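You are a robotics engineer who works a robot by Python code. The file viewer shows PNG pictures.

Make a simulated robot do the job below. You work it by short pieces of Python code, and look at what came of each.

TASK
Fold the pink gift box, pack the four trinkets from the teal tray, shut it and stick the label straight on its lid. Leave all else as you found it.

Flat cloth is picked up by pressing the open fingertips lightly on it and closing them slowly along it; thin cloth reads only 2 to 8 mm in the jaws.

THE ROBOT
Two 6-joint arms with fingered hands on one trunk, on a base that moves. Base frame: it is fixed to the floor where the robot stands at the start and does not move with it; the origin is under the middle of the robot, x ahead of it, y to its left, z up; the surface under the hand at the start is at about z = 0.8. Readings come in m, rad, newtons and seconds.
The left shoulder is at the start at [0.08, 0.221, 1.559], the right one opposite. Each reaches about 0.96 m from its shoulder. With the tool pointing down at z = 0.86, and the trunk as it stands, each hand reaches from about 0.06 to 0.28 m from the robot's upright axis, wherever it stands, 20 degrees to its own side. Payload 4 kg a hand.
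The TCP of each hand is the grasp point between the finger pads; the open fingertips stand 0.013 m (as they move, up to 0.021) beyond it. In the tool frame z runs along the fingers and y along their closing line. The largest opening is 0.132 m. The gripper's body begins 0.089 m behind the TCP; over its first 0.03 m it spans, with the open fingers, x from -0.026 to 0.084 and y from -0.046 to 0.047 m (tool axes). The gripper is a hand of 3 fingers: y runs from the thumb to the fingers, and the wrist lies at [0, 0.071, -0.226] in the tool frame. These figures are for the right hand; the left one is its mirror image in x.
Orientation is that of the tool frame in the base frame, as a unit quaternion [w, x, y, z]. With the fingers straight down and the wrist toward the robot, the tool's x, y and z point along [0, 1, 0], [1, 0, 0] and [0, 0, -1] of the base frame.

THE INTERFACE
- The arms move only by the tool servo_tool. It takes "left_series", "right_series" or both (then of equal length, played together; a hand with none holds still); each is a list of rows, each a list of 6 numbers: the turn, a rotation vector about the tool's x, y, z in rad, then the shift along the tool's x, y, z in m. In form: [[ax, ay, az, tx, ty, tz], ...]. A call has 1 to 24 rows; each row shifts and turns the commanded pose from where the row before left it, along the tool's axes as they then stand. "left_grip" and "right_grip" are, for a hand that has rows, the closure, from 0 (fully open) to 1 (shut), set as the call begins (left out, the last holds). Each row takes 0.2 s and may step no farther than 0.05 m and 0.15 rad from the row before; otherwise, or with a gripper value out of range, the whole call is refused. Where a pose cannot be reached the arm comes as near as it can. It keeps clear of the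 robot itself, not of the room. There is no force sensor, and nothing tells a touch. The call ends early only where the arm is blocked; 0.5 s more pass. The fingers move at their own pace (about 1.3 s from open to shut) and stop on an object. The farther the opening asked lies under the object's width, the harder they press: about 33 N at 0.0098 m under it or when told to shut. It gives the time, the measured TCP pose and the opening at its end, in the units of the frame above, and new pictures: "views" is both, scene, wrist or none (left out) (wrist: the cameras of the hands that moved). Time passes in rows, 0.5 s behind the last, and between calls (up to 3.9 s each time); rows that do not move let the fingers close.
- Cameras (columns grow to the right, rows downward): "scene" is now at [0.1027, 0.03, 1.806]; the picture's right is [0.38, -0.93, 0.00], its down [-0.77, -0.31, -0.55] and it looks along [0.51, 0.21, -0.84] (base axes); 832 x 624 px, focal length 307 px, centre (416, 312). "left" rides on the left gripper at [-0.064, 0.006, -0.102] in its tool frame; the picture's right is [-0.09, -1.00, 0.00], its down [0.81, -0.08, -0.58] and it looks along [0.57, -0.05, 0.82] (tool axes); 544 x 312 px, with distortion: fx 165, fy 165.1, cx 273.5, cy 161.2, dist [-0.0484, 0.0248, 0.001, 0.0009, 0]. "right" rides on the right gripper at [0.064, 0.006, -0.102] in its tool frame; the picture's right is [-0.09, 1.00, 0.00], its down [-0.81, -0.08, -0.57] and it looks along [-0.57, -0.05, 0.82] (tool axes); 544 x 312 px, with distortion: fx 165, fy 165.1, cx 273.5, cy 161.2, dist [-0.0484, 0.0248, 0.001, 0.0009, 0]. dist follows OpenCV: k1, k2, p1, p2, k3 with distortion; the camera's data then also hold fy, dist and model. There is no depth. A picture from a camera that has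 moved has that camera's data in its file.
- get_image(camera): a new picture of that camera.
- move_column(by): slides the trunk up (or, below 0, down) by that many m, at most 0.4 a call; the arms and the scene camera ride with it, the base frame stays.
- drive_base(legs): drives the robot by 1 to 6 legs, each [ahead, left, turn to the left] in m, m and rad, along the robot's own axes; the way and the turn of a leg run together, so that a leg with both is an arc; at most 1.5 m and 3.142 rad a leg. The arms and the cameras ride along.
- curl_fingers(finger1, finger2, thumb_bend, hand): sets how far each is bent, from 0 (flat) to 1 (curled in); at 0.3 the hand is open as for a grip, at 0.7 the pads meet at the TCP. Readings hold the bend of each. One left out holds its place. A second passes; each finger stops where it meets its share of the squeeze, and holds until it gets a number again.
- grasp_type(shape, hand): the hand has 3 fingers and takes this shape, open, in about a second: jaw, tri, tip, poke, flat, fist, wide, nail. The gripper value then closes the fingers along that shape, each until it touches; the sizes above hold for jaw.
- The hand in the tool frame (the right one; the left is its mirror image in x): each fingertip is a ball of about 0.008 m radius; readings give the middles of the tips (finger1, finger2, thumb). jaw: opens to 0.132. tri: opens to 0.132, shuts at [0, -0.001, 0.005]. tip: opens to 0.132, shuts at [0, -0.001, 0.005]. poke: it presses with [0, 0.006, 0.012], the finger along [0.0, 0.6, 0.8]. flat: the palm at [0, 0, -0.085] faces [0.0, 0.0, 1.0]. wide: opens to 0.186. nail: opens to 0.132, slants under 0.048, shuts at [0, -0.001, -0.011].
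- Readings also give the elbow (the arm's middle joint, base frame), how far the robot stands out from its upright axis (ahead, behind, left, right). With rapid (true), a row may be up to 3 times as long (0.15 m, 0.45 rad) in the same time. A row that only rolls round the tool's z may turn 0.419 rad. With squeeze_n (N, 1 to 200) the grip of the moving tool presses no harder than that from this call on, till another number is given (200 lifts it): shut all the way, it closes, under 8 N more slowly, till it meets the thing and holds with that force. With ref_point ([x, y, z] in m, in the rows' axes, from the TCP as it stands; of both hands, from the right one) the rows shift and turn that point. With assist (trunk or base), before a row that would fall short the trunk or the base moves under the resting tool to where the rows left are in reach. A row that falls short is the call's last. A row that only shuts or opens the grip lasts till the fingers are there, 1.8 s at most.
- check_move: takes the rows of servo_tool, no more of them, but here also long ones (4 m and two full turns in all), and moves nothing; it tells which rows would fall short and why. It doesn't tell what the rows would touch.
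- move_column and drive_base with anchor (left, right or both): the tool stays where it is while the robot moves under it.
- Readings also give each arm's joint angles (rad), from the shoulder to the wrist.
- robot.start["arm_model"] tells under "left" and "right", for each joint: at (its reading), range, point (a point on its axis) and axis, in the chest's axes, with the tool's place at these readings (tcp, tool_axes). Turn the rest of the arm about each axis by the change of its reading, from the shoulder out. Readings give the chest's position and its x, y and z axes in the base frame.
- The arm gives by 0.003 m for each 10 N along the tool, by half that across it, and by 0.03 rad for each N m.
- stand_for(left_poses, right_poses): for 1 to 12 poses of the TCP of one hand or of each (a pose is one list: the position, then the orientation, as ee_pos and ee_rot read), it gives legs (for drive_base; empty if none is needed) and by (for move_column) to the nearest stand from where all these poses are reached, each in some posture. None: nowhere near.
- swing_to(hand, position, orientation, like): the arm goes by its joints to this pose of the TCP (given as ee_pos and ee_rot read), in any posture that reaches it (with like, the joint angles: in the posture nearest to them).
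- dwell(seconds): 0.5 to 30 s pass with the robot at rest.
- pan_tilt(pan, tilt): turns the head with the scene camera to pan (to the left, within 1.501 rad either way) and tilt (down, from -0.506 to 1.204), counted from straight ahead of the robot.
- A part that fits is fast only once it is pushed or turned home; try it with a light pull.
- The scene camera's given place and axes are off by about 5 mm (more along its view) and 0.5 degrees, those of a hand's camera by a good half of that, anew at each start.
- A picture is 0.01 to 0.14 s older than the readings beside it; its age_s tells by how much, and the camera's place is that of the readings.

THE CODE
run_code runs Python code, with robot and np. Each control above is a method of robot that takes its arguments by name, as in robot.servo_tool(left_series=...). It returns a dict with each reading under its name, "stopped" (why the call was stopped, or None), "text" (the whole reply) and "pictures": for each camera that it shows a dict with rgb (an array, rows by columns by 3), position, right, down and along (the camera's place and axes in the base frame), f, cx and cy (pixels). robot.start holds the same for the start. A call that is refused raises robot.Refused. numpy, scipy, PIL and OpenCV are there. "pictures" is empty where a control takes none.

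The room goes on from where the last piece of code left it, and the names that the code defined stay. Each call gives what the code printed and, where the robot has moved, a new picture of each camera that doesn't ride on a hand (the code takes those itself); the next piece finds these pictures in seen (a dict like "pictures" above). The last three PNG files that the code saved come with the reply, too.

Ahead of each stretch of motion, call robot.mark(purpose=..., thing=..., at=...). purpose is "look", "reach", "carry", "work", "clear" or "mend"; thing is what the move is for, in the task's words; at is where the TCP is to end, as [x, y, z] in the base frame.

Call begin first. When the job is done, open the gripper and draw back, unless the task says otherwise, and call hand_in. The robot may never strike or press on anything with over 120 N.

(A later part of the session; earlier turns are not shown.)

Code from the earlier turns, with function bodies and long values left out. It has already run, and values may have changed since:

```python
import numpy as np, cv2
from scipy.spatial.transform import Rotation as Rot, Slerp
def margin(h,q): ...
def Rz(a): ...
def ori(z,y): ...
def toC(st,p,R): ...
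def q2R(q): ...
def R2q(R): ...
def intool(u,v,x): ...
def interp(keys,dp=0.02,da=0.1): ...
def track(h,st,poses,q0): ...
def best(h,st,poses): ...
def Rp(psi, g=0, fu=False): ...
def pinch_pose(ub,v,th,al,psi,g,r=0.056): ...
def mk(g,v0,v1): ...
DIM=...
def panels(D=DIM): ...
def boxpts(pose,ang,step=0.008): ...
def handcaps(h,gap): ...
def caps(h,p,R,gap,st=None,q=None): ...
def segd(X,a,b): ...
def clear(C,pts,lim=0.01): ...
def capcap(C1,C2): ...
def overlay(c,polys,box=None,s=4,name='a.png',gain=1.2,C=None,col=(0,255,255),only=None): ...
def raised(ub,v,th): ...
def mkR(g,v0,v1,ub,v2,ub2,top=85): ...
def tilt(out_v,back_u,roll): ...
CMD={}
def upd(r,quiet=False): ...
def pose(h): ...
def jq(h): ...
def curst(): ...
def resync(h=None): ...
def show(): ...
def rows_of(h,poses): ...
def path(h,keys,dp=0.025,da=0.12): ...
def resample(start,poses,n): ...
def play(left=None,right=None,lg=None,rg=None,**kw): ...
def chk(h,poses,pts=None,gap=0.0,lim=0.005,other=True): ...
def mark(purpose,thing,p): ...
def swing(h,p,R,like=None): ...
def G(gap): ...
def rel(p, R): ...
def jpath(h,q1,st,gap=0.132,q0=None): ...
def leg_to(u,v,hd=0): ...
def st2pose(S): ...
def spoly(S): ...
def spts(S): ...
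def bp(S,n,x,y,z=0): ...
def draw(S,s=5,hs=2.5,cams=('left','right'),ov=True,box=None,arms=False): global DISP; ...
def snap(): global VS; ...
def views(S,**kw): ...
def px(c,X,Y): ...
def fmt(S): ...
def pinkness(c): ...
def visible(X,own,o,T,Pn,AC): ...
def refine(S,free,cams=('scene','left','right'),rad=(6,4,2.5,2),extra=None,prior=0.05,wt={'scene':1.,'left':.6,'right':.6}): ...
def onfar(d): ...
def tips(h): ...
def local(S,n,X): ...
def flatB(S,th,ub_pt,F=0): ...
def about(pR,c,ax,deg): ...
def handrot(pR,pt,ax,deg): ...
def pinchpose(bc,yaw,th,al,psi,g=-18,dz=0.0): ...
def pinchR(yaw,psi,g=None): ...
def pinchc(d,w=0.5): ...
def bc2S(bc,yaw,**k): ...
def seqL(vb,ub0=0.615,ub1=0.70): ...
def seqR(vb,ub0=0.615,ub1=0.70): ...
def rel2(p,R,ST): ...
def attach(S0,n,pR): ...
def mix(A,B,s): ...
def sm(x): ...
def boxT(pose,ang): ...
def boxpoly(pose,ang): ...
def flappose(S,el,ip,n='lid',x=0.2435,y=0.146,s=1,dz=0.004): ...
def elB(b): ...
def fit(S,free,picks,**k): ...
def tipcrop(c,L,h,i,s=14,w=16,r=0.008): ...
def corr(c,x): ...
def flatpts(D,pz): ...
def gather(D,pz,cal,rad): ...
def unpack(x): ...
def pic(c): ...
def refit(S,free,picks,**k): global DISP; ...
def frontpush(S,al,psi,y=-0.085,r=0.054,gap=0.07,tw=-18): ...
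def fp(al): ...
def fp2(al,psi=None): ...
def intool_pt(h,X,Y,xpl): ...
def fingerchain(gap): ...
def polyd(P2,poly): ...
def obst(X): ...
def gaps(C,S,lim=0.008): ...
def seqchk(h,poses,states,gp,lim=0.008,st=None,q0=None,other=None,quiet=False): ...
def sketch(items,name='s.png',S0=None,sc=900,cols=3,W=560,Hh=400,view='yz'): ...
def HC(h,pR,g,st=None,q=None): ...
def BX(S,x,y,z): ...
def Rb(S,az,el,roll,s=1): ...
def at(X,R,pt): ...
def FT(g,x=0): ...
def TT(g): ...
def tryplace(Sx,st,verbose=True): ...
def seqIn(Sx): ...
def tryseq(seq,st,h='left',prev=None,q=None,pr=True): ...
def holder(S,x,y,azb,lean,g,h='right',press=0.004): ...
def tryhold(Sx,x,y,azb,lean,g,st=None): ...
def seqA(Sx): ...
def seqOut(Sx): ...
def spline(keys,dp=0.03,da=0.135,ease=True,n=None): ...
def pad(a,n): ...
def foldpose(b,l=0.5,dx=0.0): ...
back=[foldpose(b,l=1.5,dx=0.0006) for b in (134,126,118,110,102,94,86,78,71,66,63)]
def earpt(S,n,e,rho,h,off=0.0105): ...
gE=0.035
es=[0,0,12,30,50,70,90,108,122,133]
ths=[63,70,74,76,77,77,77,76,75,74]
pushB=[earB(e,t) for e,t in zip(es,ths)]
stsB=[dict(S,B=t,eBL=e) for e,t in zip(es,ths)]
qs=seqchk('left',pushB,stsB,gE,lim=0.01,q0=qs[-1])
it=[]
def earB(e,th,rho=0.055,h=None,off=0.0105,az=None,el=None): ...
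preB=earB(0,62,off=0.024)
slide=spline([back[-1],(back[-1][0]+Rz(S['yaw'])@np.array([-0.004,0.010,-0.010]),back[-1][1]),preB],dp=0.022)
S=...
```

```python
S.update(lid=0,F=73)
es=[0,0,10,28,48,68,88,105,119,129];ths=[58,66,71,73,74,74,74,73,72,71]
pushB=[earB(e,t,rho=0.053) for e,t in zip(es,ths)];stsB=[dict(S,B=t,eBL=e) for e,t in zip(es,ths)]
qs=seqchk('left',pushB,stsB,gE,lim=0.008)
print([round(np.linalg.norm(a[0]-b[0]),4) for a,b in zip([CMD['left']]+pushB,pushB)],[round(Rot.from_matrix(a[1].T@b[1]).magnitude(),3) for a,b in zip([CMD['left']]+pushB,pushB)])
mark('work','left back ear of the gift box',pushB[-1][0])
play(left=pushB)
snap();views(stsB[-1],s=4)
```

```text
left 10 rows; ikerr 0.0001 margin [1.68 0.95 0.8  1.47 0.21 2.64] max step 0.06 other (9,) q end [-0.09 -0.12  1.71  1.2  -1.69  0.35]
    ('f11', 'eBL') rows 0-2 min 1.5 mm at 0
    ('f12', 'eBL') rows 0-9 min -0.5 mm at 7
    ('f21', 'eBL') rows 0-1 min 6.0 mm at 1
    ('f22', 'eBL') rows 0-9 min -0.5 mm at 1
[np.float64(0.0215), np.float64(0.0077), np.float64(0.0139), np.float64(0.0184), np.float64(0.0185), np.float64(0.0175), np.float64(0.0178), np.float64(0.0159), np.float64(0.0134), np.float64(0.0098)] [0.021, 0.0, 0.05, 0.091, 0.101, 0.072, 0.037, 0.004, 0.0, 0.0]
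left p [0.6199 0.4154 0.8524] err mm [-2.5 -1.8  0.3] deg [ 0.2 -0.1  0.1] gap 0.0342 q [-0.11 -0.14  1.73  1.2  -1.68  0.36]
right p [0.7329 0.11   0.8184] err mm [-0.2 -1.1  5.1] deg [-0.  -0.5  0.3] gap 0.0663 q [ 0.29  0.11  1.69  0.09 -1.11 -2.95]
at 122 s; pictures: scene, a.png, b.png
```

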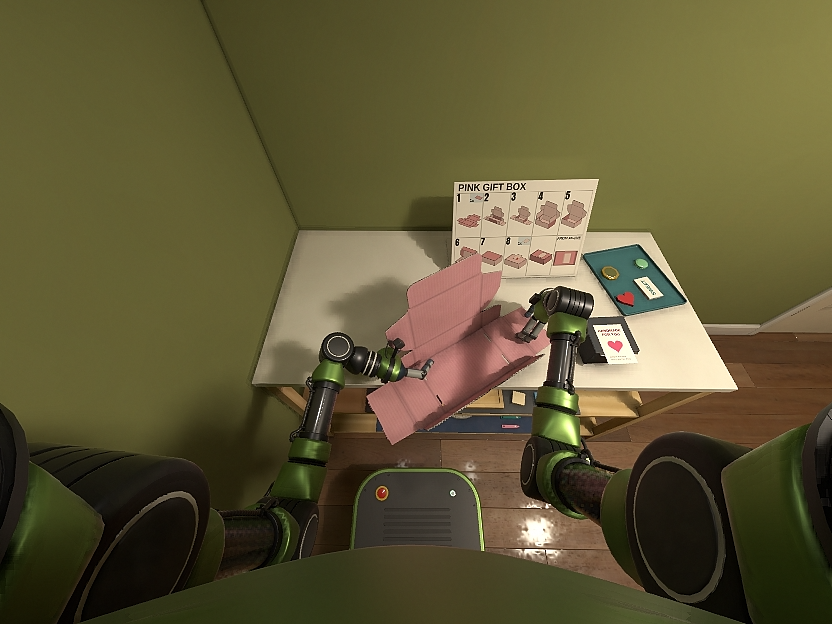

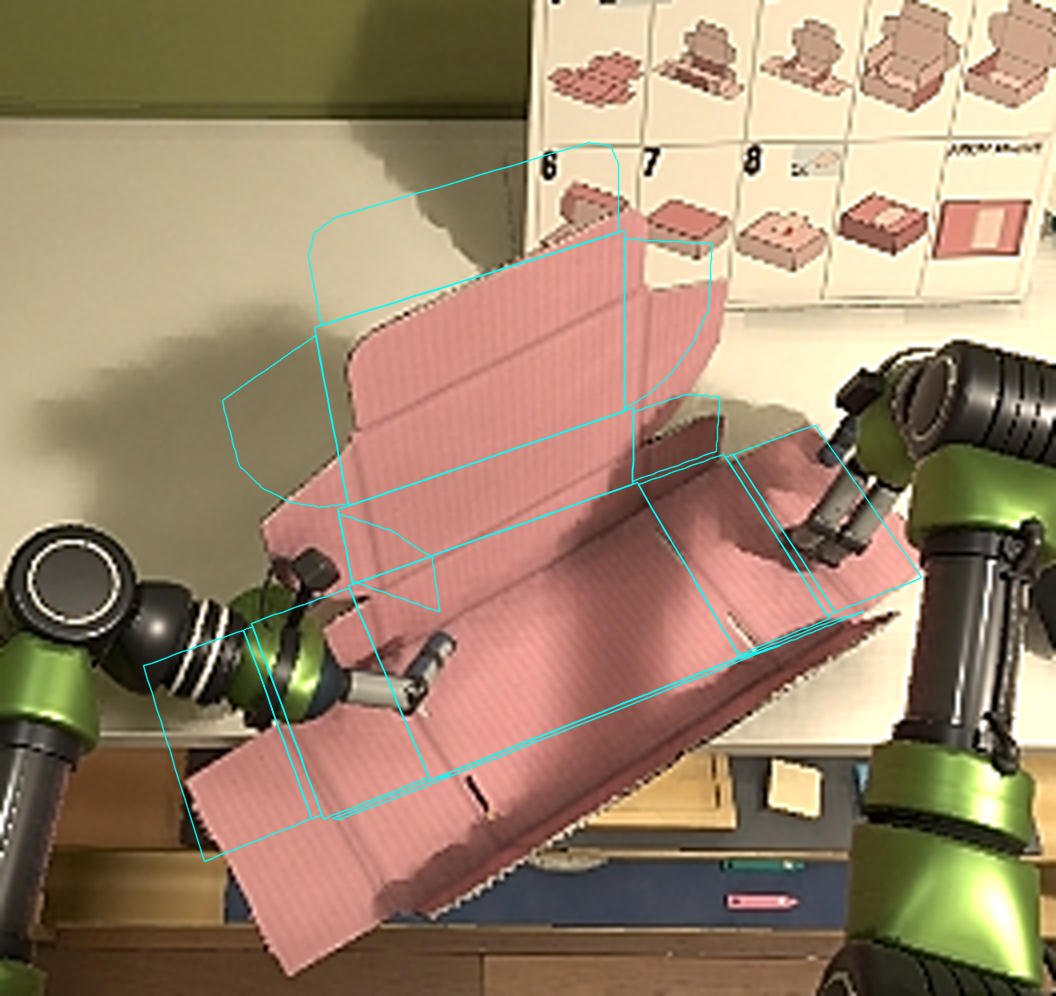

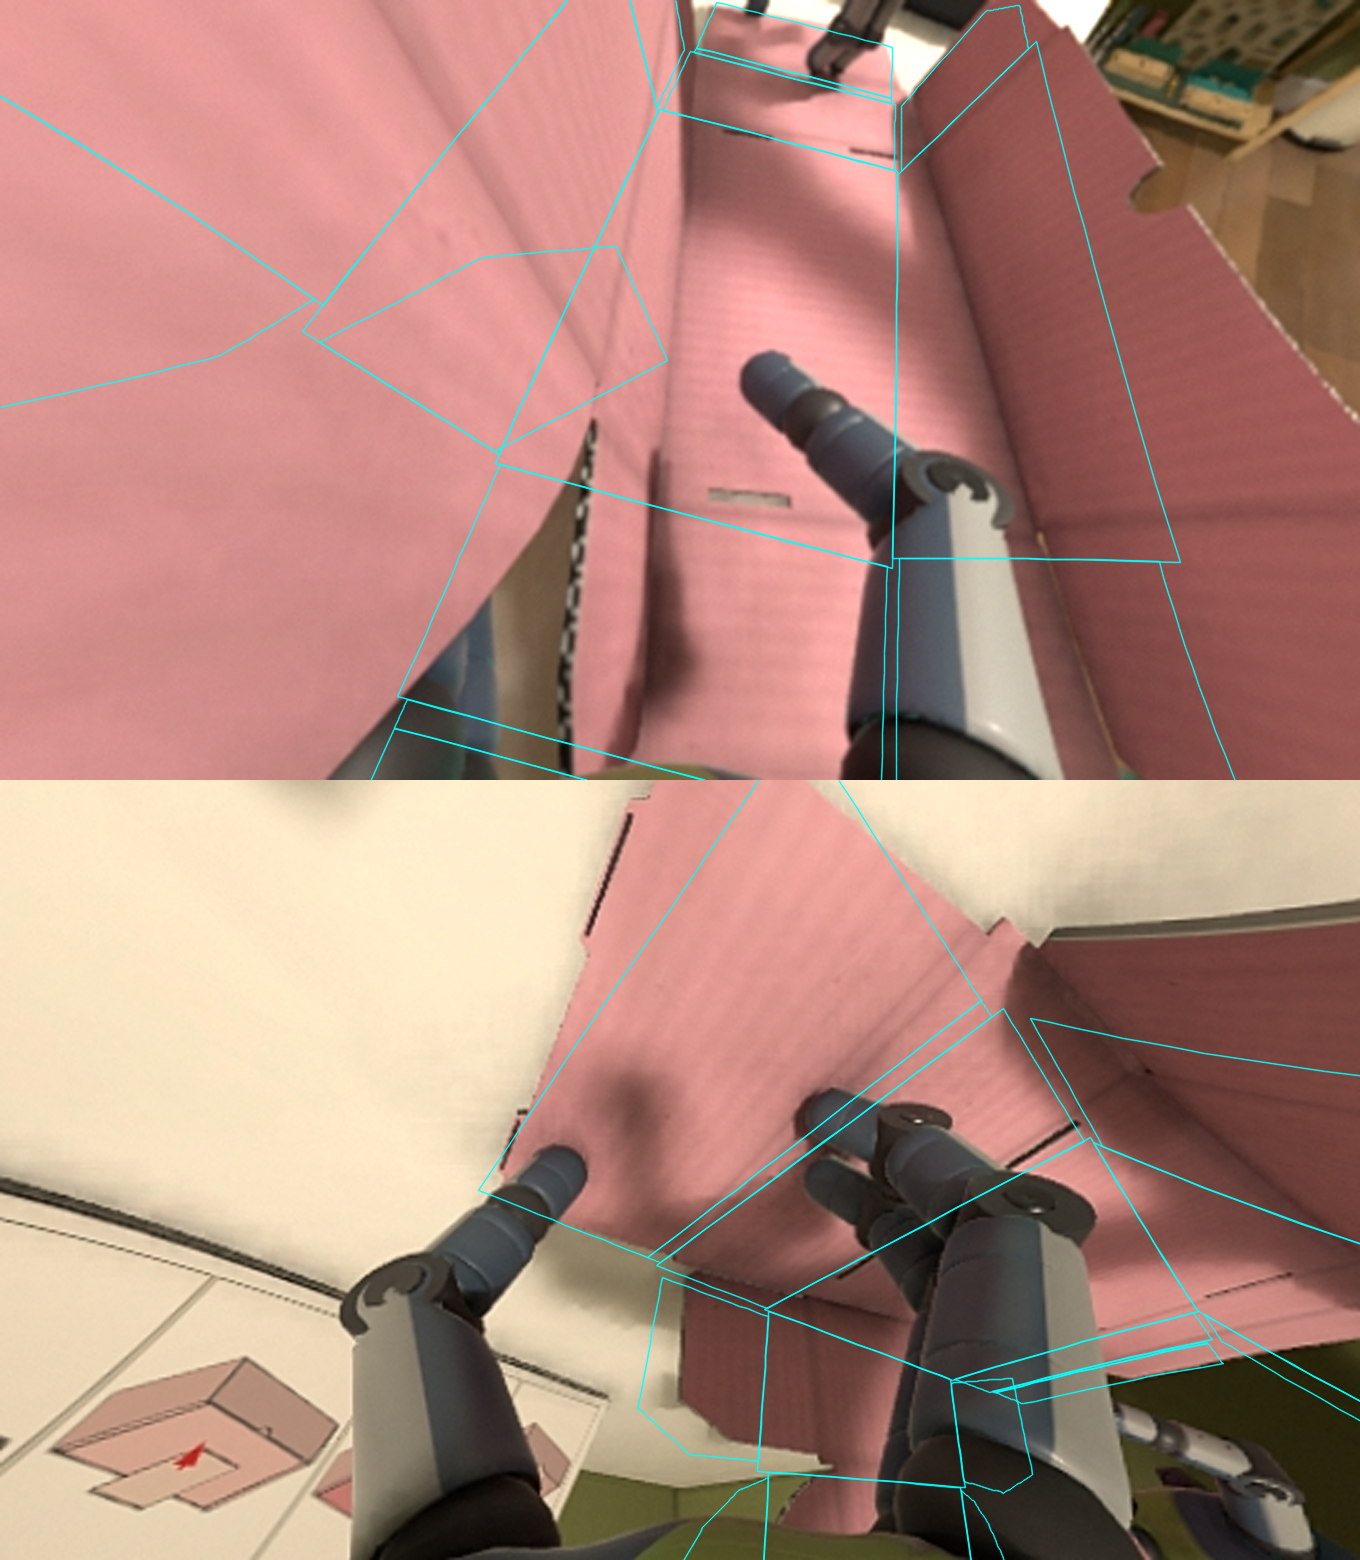

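```python
S=fit(dict(S,u=0.605,v=0.31,yaw=31,B=88,eBL=3),['u','v','yaw','F','B','lid','eBL'],[('scene','lid',2,352,433),('scene','lid',3,644,282),('scene','dL',5,262,523),('scene','dR',5,728,279),('scene','IR',2,812,424),('scene','IL',2,186,783),('scene','IL',3,290,976),
 ('left','eBL',4,597,420),('left','eBL',('e',3),578,620),('left','F',('e',2),1300,345),('left','base',('e',3),985,360),('left','base',('e',1),678,280),('left','base',3,1040,530),
 ('right','eBR',2,680,1400),('right','eFR',1,1045,942),('right','SR',0,1150,1072),('scene','F',('e',2),560,836),('scene','F',('e',2),800,677)][:-3]+[('scene','F',('e',2),560,836),('scene','F',('e',2),800,677)])
print([local(S,'eBL',t).round(4).tolist() for t in tips('left')]);print([local(S,'base',t).round(4).tolist() for t in tips('right')])
print(gaps(HC('left',pose('left'),gE),S,0.012))
views(S,s=4)
sketch([(S,[HC('left',pose('left'),gE),HC('right',pose('right'),0.066)],v_) for v_ in('yz','xz','xy')])
```

```text
fit rms 1.58 {'u': 0.6055, 'v': 0.2951, 'z': 0.803, 'yaw': 31.4, 'pitch': 0.0, 'roll': 0.0, 'F': 73.7, 'B': 76.5, 'lid': 1.3, 'dL': 0.9, 'SL': 0.0, 'T': 0.7, 'dR': 0.5, 'eFR': 0.0, 'eBL': 3.6}
   res [-0.3  0.1  0.9  0.3 -0.5 -0.5 -0.4  0.2 -0.9 -0.1 -0.4 -0.8 -0.3  0.6  0.2  0.8  0.   0.4 -0.7  0.2 -1.1  2.8 -1.7  1.2 -0.7 -8.3  0.4 -0.4]
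[[0.1375, 0.0853, -0.0068], [0.117, 0.0972, -0.0128], [0.1175, 0.0937, 0.0398]]
[[-0.0205, -0.1975, 0.0089], [-0.0016, -0.1829, 0.0143], [0.0381, -0.2574, 0.0095]]
{('f10', 'dL'): np.float64(-0.0024588746267836716), ('f11', 'B'): np.float64(0.007057599203896833), ('f11', 'lid'): np.float64(0.007072324866967785), ('f11', 'eBL'): np.float64(0.009223438349965479), ('f11', 'dL'): np.float64(0.007390338501790323), ('f12', 'B'): np.float64(-0.0012632794641429974), ('f12', 'lid'): np.float64(0.005913326430161294), ('f12', 'eBL'): np.float64(0.011394110453129356), ('f12', 'dL'): np.float64(0.008529076356654397), ('f20', 'eBL'): np.float64(0.008070075553810934), ('f21', 'B'): np.float64(0.011233605326758747), ('f21', 'eBL'): np.float64(0.011180394343149788), ('f22', 'B'): np.float64(0.002735268911134993), ('f22', 'eBL'): np.float64(0.009399944327368924), ('palm', 'dL'): np.float64(0.0054241623906493945), ('body', 'dL'): np.float64(0.011091644731449704), ('cam', 'dL'): np.float64(0.007365282601775318)}
at 122 s; pictures: a.png, b.png, s.png
```

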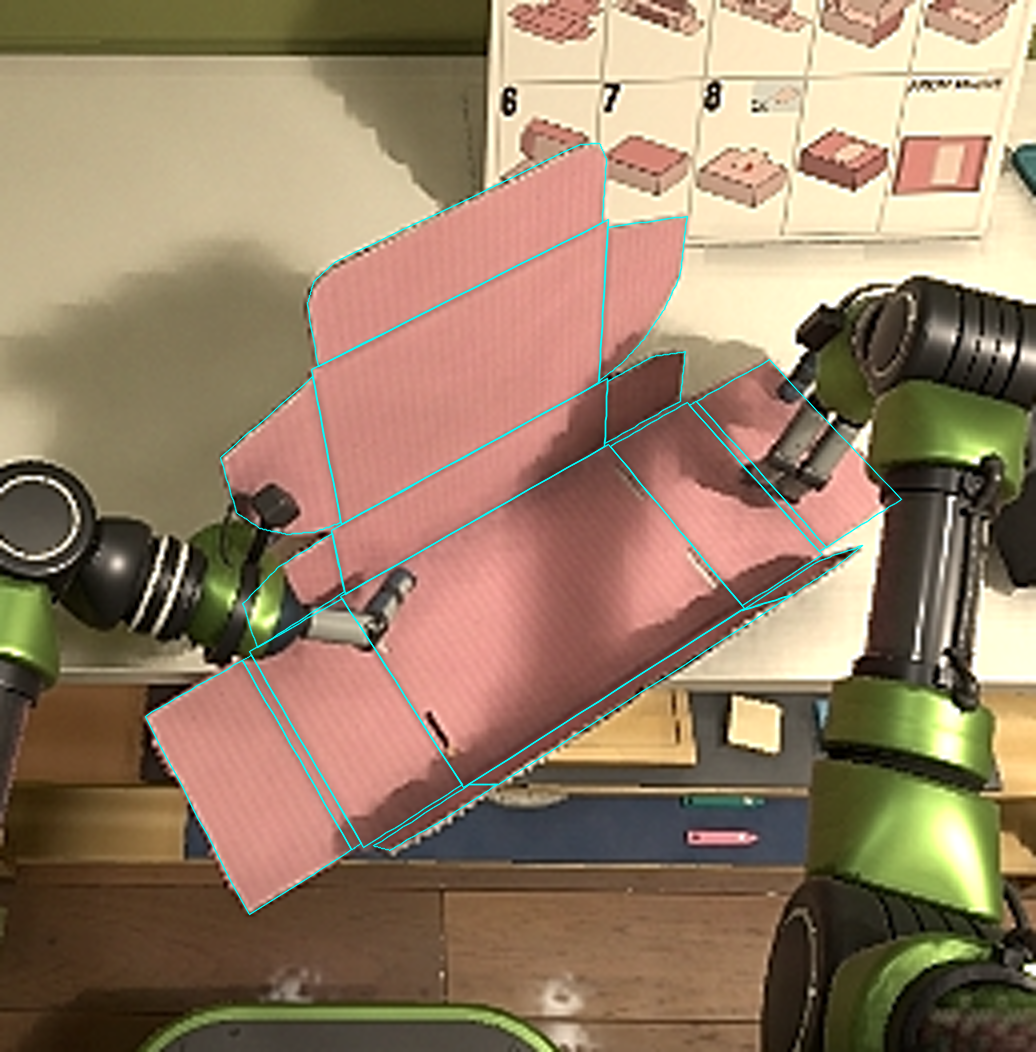

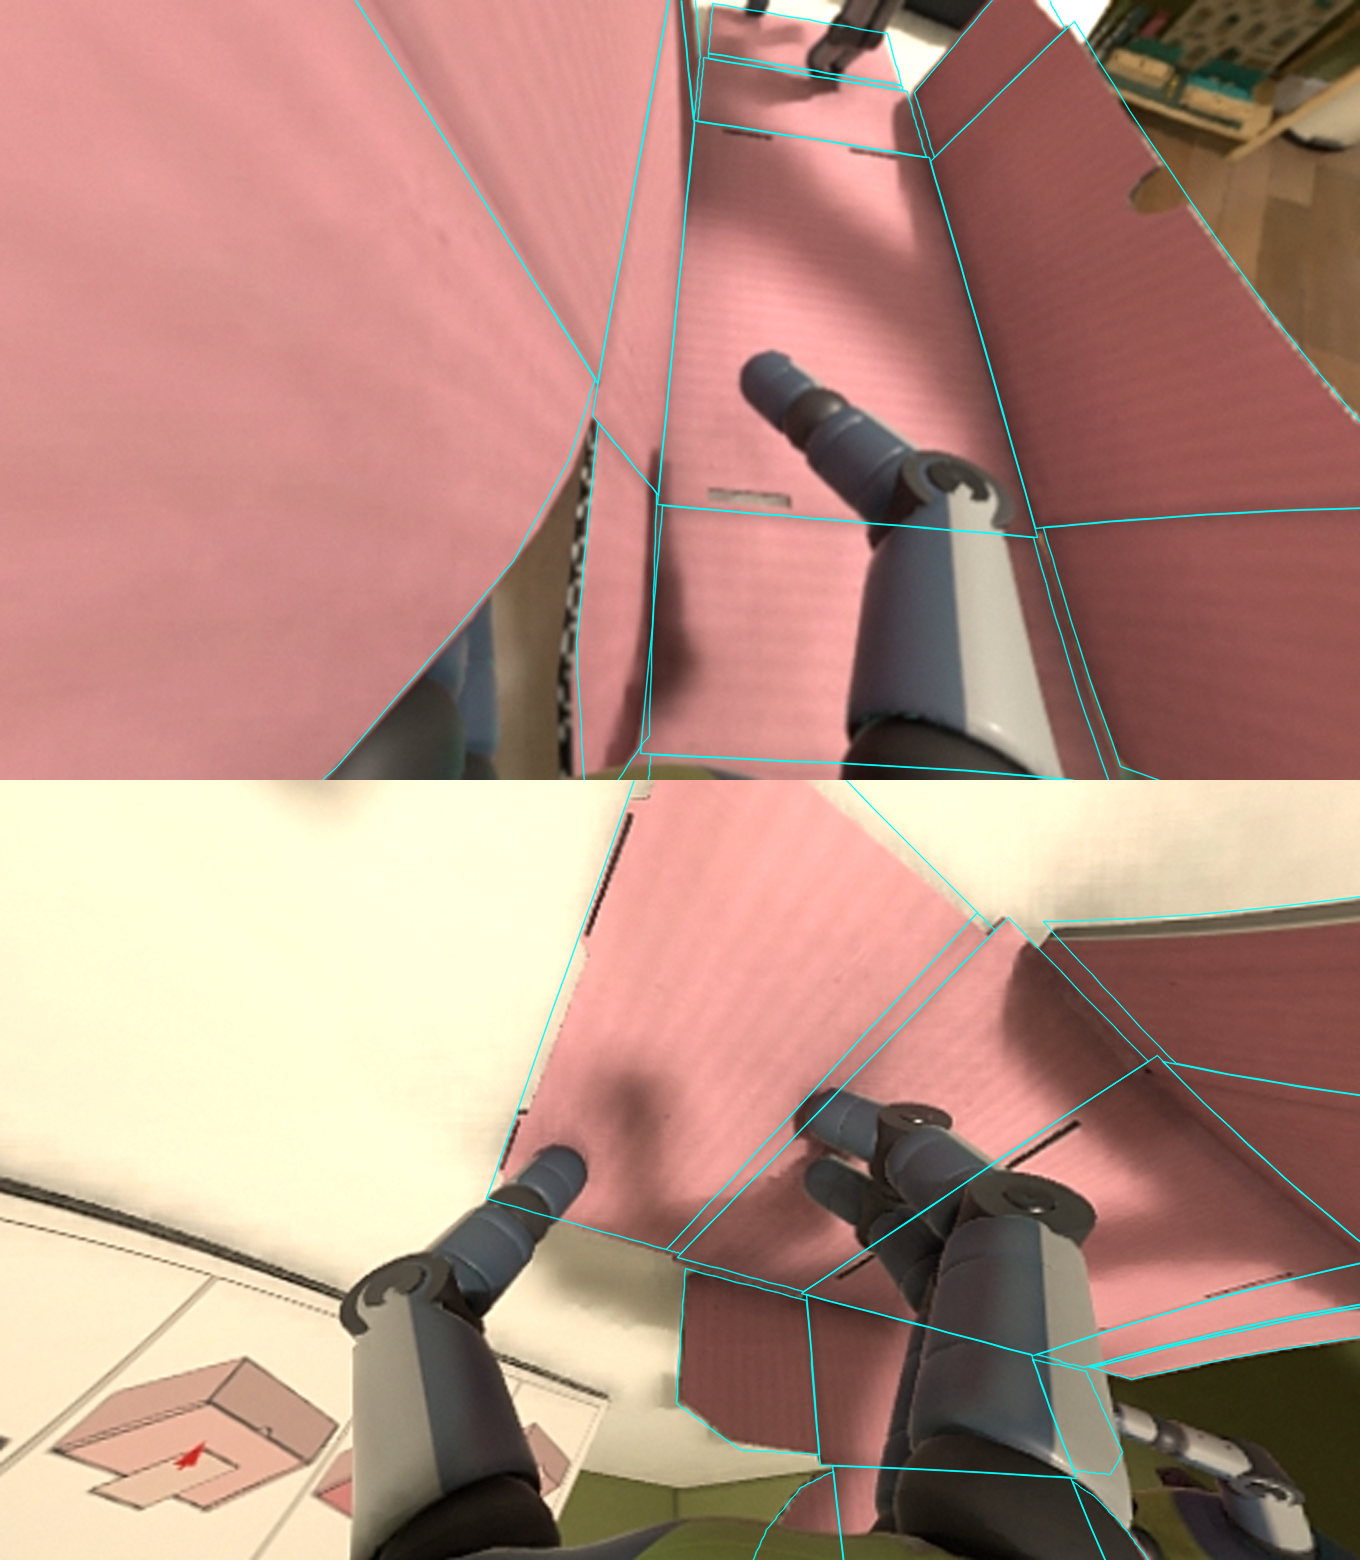

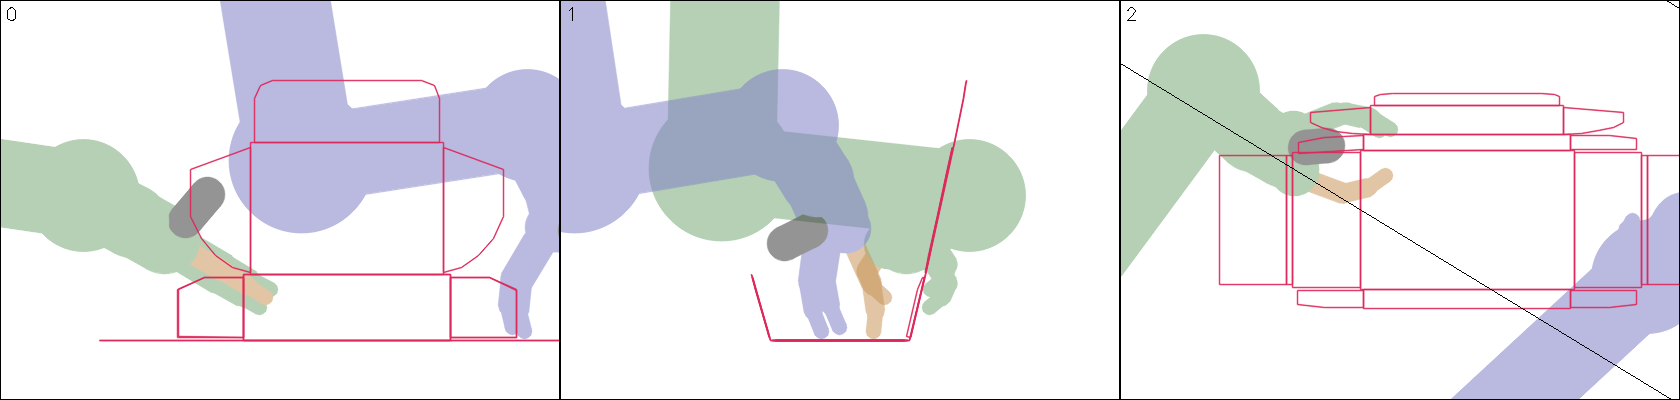

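```python
S.update(B=76.5,lid=0,eBL=2,F=73.5)
Sx=dict(S,u=S['u']+0.047*np.cos(np.radians(30)),v=S['v']+0.047*np.sin(np.radians(30)),yaw=29.5,B=57)
gH=0.128
def hold2(S,y,z,azb=155,x=0.0):
    p,R=holder(S,x,y,azb,0,gH,press=0);return p+[0,0,z],R
r1=(CMD['right'][0]+[0,0.003,0.025],CMD['right'][1])
plR=spline([CMD['right'],r1,hold2(S,-0.13,0.025,140),hold2(S,-0.03,0.012,152),hold2(S,0.0,0.005,154,0.002)],dp=0.034)
n1=len(plR)
T3=np.array([FT(gH,0.012),FT(gH,-0.012),TT(gH)])@plR[-1][1].T+plR[-1][0];print([local(S,'base',t).round(3).tolist() for t in T3])
fs=[0.15,0.45,0.75,0.95,1.0]
stP=[mix(dict(S,B=57),Sx,f_) for f_ in fs]
plR+=[hold2(s_,0.0,0.005,154,0.0045) for s_ in stP]+[hold2(Sx,0,0.0,154,0.0035),hold2(Sx,0,-0.004,154,0.003)]
def earB(S,e,th,rho=0.055,h=0.045,off=0.0105,g=0.035,az=None,el=None):
    R=Rb(S,np.interp(e,[0,90,135],[14,6,6]) if az is None else az,np.interp(e,[0,90],[22,27]) if el is None else el,np.interp(e,[0,60],[100,92]))
    return at(earpt(dict(S,B=th),'eBL',e,rho,h,off),R,FT(g,-0.012))
def preB(S): return earB(S,0,57,rho=0.056,h=0.06,off=0.028,g=0.06)
plL=spline([CMD['left'],(CMD['left'][0]+Rz(S['yaw'])@np.array([0.002,0.04,-0.004]),CMD['left'][1]),preB(S)],n=n1-2)
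plL=pad(plL,n1)+[preB(s_) for s_ in stP]+[preB(Sx)]*2
sts=[dict(S,B=np.interp(i,[0,4],[73,57])) for i in range(n1)]+stP+[Sx]*2
qsL=seqchk('left',plL,sts,[min(0.06,0.045+0.015*i) for i in range(len(plL))],lim=0.008)
qsR=seqchk('right',plR,sts,[min(gH,0.075+0.018*i) for i in range(len(plR))],lim=0.006,other=[caps('left',*P_,0.06,curst(),q) for P_,q in zip(plL,qsL)])
```

```text
[[-0.066, 0.026, 0.012], [-0.055, 0.048, 0.012], [0.07, -0.026, 0.013]]
left 16 rows; ikerr 0.0000 margin [1.66 0.84 0.82 1.48 0.23 2.66] max step 0.06 other (9,) q end [ 0.21 -0.16  1.59  1.37 -1.69  0.21]
    ('f10', 'dL') rows 0-0 min 2.8 mm at 0
    ('f12', 'B') rows 0-1 min 3.1 mm at 0
    ('f12', 'eBL') rows 1-1 min 6.8 mm at 1
    ('f22', 'table') rows 6-15 min 7.2 mm at 9
right 16 rows; ikerr 0.0000 margin [ 1.54  0.95  0.53  2.67  0.81 -0.03] max step 0.08 other (np.float64(0.133), 'f20', 'th2', 14) q end [-0.33 -0.08  1.89 -0.19 -1.14 -2.85]
    ('f12', 'base') rows 8-15 min -4.9 mm at 15
    ('f22', 'base') rows 8-15 min -4.9 mm at 15
    ('th2', 'base') rows 8-15 min -4.9 mm at 15
    ('th2', 'B') rows 8-15 min -0.1 mm at 15
    ('f12', 'table') rows 14-15 min -2.9 mm at 15
    ('f22', 'table') rows 14-15 min -2.9 mm at 15
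    ('th2', 'table') rows 14-15 min -2.9 mm at 15
    ('f12', 'F') rows 15-15 min 4.8 mm at 15
at 122 s; pictures: none, as the robot has not moved
```

```python
plR=spline([CMD['right'],r1,hold2(S,-0.13,0.025,133),hold2(S,-0.04,0.013,148),hold2(S,0.0,0.005,154,0.002)],n=n1)
plR+=[hold2(s_,0.0,0.005,154,0.0045) for s_ in stP]+[hold2(Sx,0,0.0,154,0.0035),hold2(Sx,0,-0.004,154,0.003)]
qsR=seqchk('right',plR,sts,[min(gH,0.075+0.018*i) for i in range(len(plR))],lim=0.003)
if min(margin('right',q).min() for q in qsR)>0.02:
    mark('mend','gift box',plR[-1][0])
    play(left=plL,right=plR,lg=G(0.06),rg=G(gH))
    print([local(Sx,'base',t).round(4).tolist() for t in tips('right')])
    snap();views(Sx,s=4)
```

```text
right 16 rows; ikerr 0.0000 margin [1.54 0.95 0.53 2.66 0.79 0.07] max step 0.09 other (9,) q end [-0.33 -0.08  1.89 -0.19 -1.14 -2.85]
    ('f12', 'base') rows 14-15 min -4.9 mm at 15
    ('f12', 'table') rows 14-15 min -2.9 mm at 15
    ('f22', 'base') rows 14-15 min -4.9 mm at 15
    ('f22', 'table') rows 14-15 min -2.9 mm at 15
    ('th2', 'base') rows 14-15 min -4.9 mm at 15
    ('th2', 'B') rows 14-15 min -0.1 mm at 15
    ('th2', 'table') rows 14-15 min -2.9 mm at 15
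left p [0.6425 0.5091 0.8346] err mm [-2.4 -1.7 -0.5] deg [-0.1 -0.1 -0.1] gap 0.0599 q [ 0.2  -0.18  1.6   1.37 -1.69  0.21]
right p [0.648  0.3265 0.8155] err mm [0.1 0.4 4.4] deg [ 0.  -0.7  0.1] gap 0.1284 q [-0.33 -0.1   1.92 -0.19 -1.13 -2.85]
[[-0.0645, 0.0266, 0.0069], [-0.0542, 0.0483, 0.0072], [0.0715, -0.0268, 0.0091]]
at 125 s; pictures: scene, a.png, b.png
```

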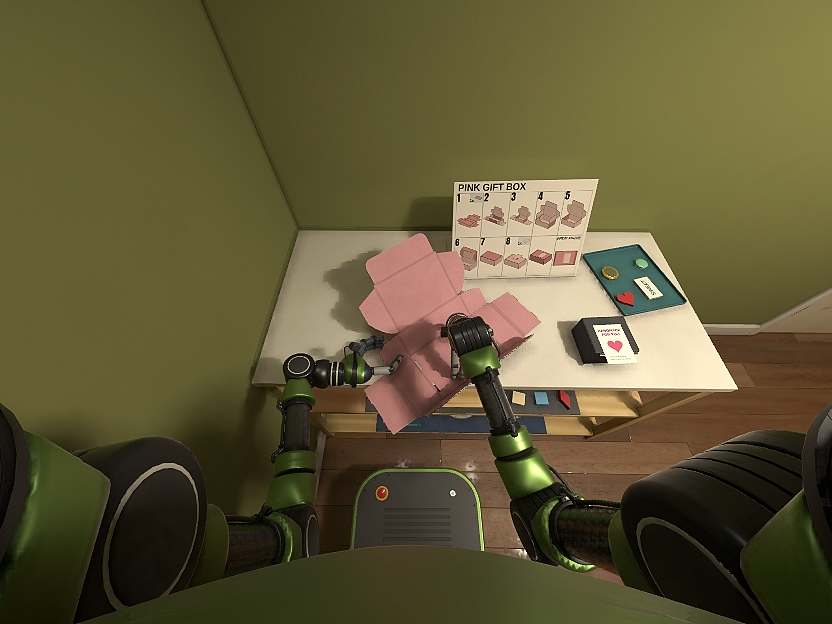

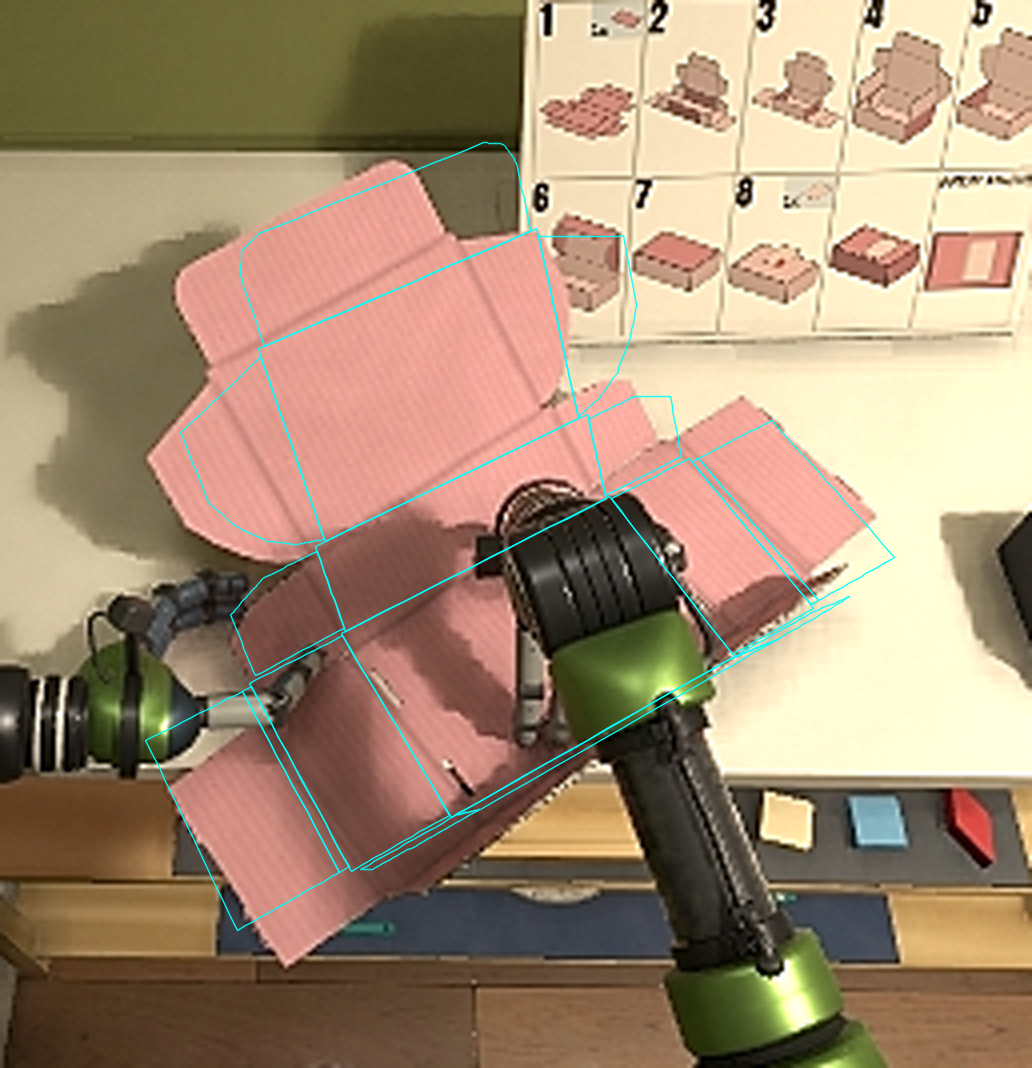

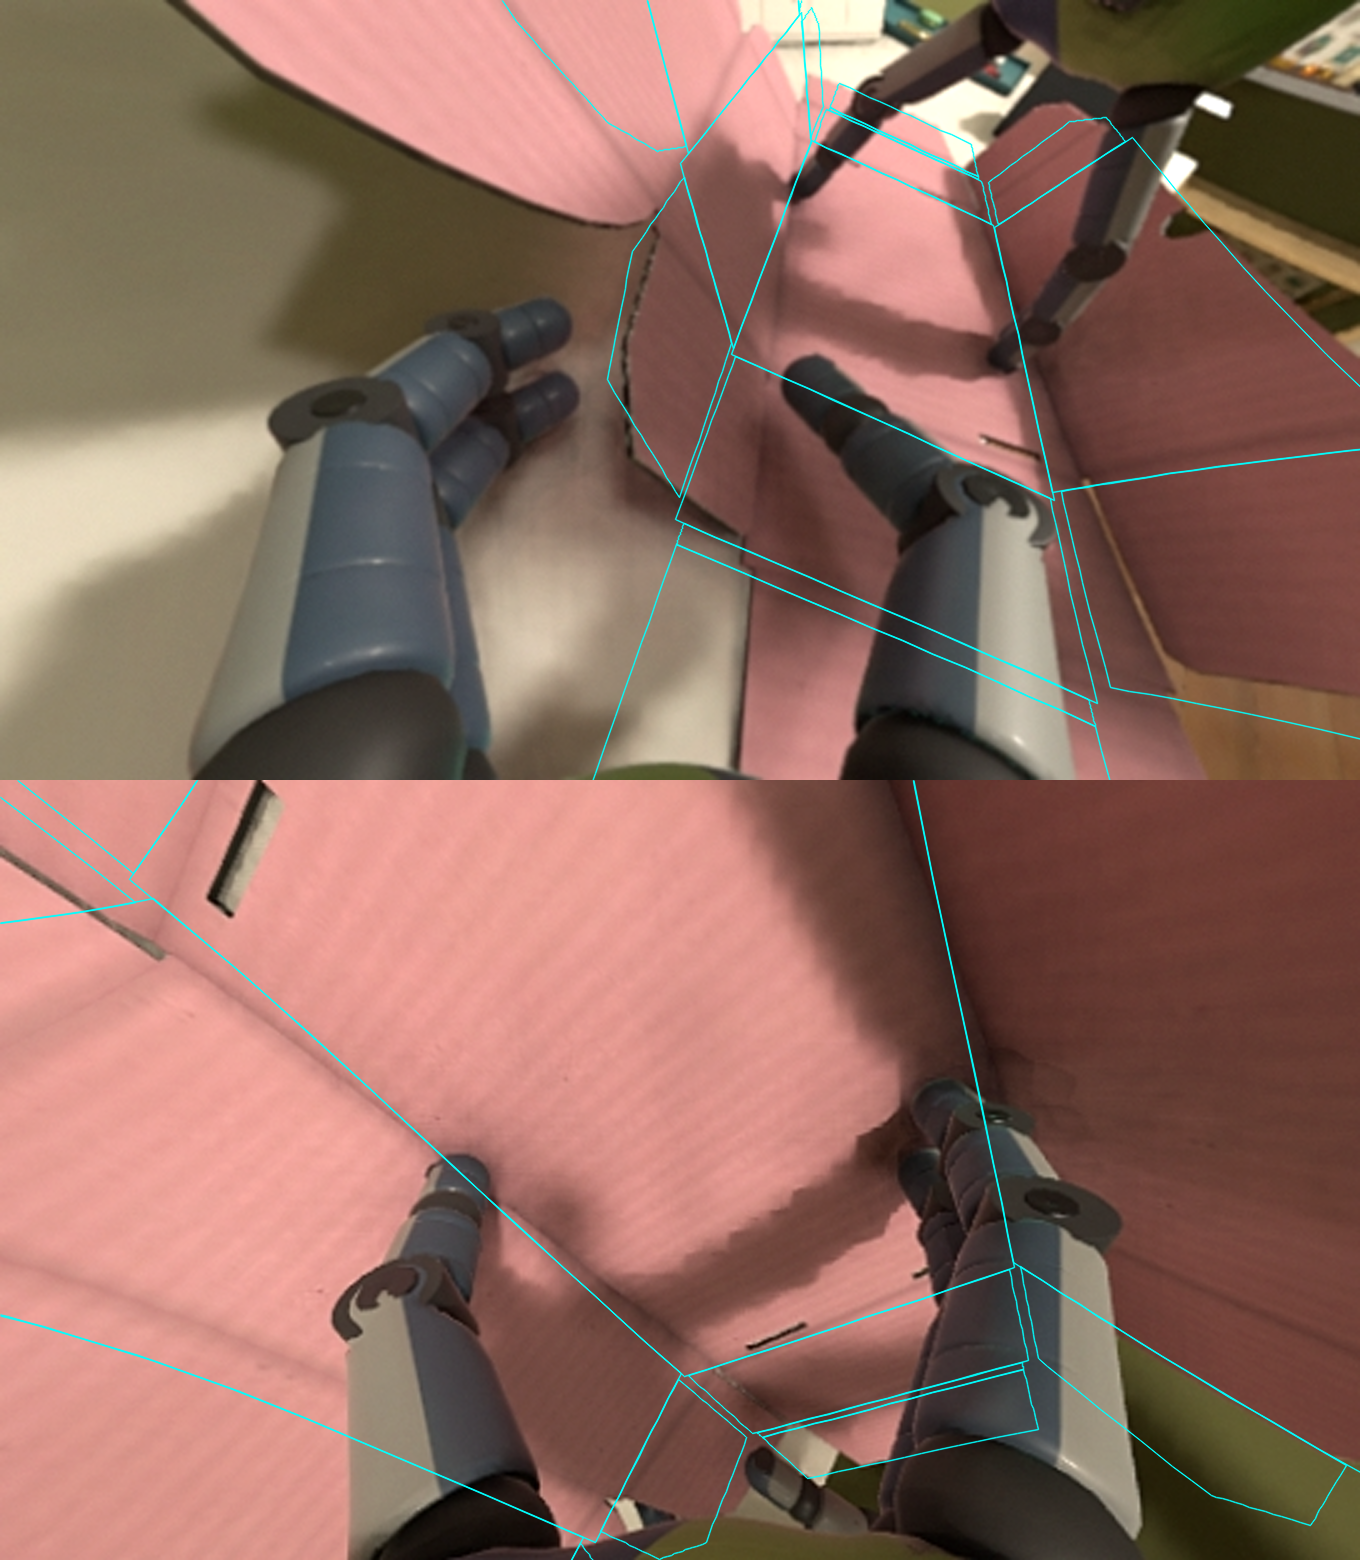

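```python
S=fit(dict(Sx,yaw=35.5,B=42),['u','v','yaw','F','B','lid'],[('scene','lid',2,207,372),('scene','lid',3,448,233),('scene','dL',5,147,459),('scene','IR',2,744,397),('scene','IR',3,876,516),('scene','IL',2,171,789),('scene','IL',3,287,967),
 ('left','eBL',2,633,456),('left','eBL',1,742,535),('left','dL',0,655,212),('left','F',('e',2),1300,335),('left','eFL',2,1178,668),('left','base',3,1085,482),
 ('right','base',1,163,953),('right','base',('e',1),600,1275),('right','base',('e',3),930,890)][:-1]+[('scene','F',('e',2),540,800)])
print([local(S,'base',t).round(4).tolist() for t in tips('right')],local(S,'B',tips('right')[2]))
print([local(S,'eBL',t).round(4).tolist() for t in tips('left')])
views(S,s=4)
```

```text
fit rms 7.82 {'u': 0.6449, 'v': 0.3159, 'z': 0.803, 'yaw': 36.4, 'pitch': 0.0, 'roll': 0.0, 'F': 140.0, 'B': 39.4, 'lid': -0.0, 'dL': 0.9, 'SL': 0.0, 'T': 0.7, 'dR': 0.5, 'eFR': 0.0, 'eBL': 2.0}
   res [ -0.6  -0.    0.9   0.4  -0.9   0.1  -1.2   0.3  -0.3   1.3  -2.7  -0.2  -2.    0.9  -0.9   2.9   1.1   4.8   0.7  -0.3  33.7   0.8 -12.8  -1.6   3.5  -1.6
  -1.1  -2.3  27.5]
[[-0.0581, 0.0355, 0.0069], [-0.0453, 0.0558, 0.0072], [0.0705, -0.0339, 0.0091]] [ 0.0778 -0.0339  0.0113]
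[[0.1577, 0.1542, -0.0229], [0.1393, 0.1626, -0.0367], [0.0992, 0.1469, 0.0284]]
at 125 s; pictures: a.png, b.png
```

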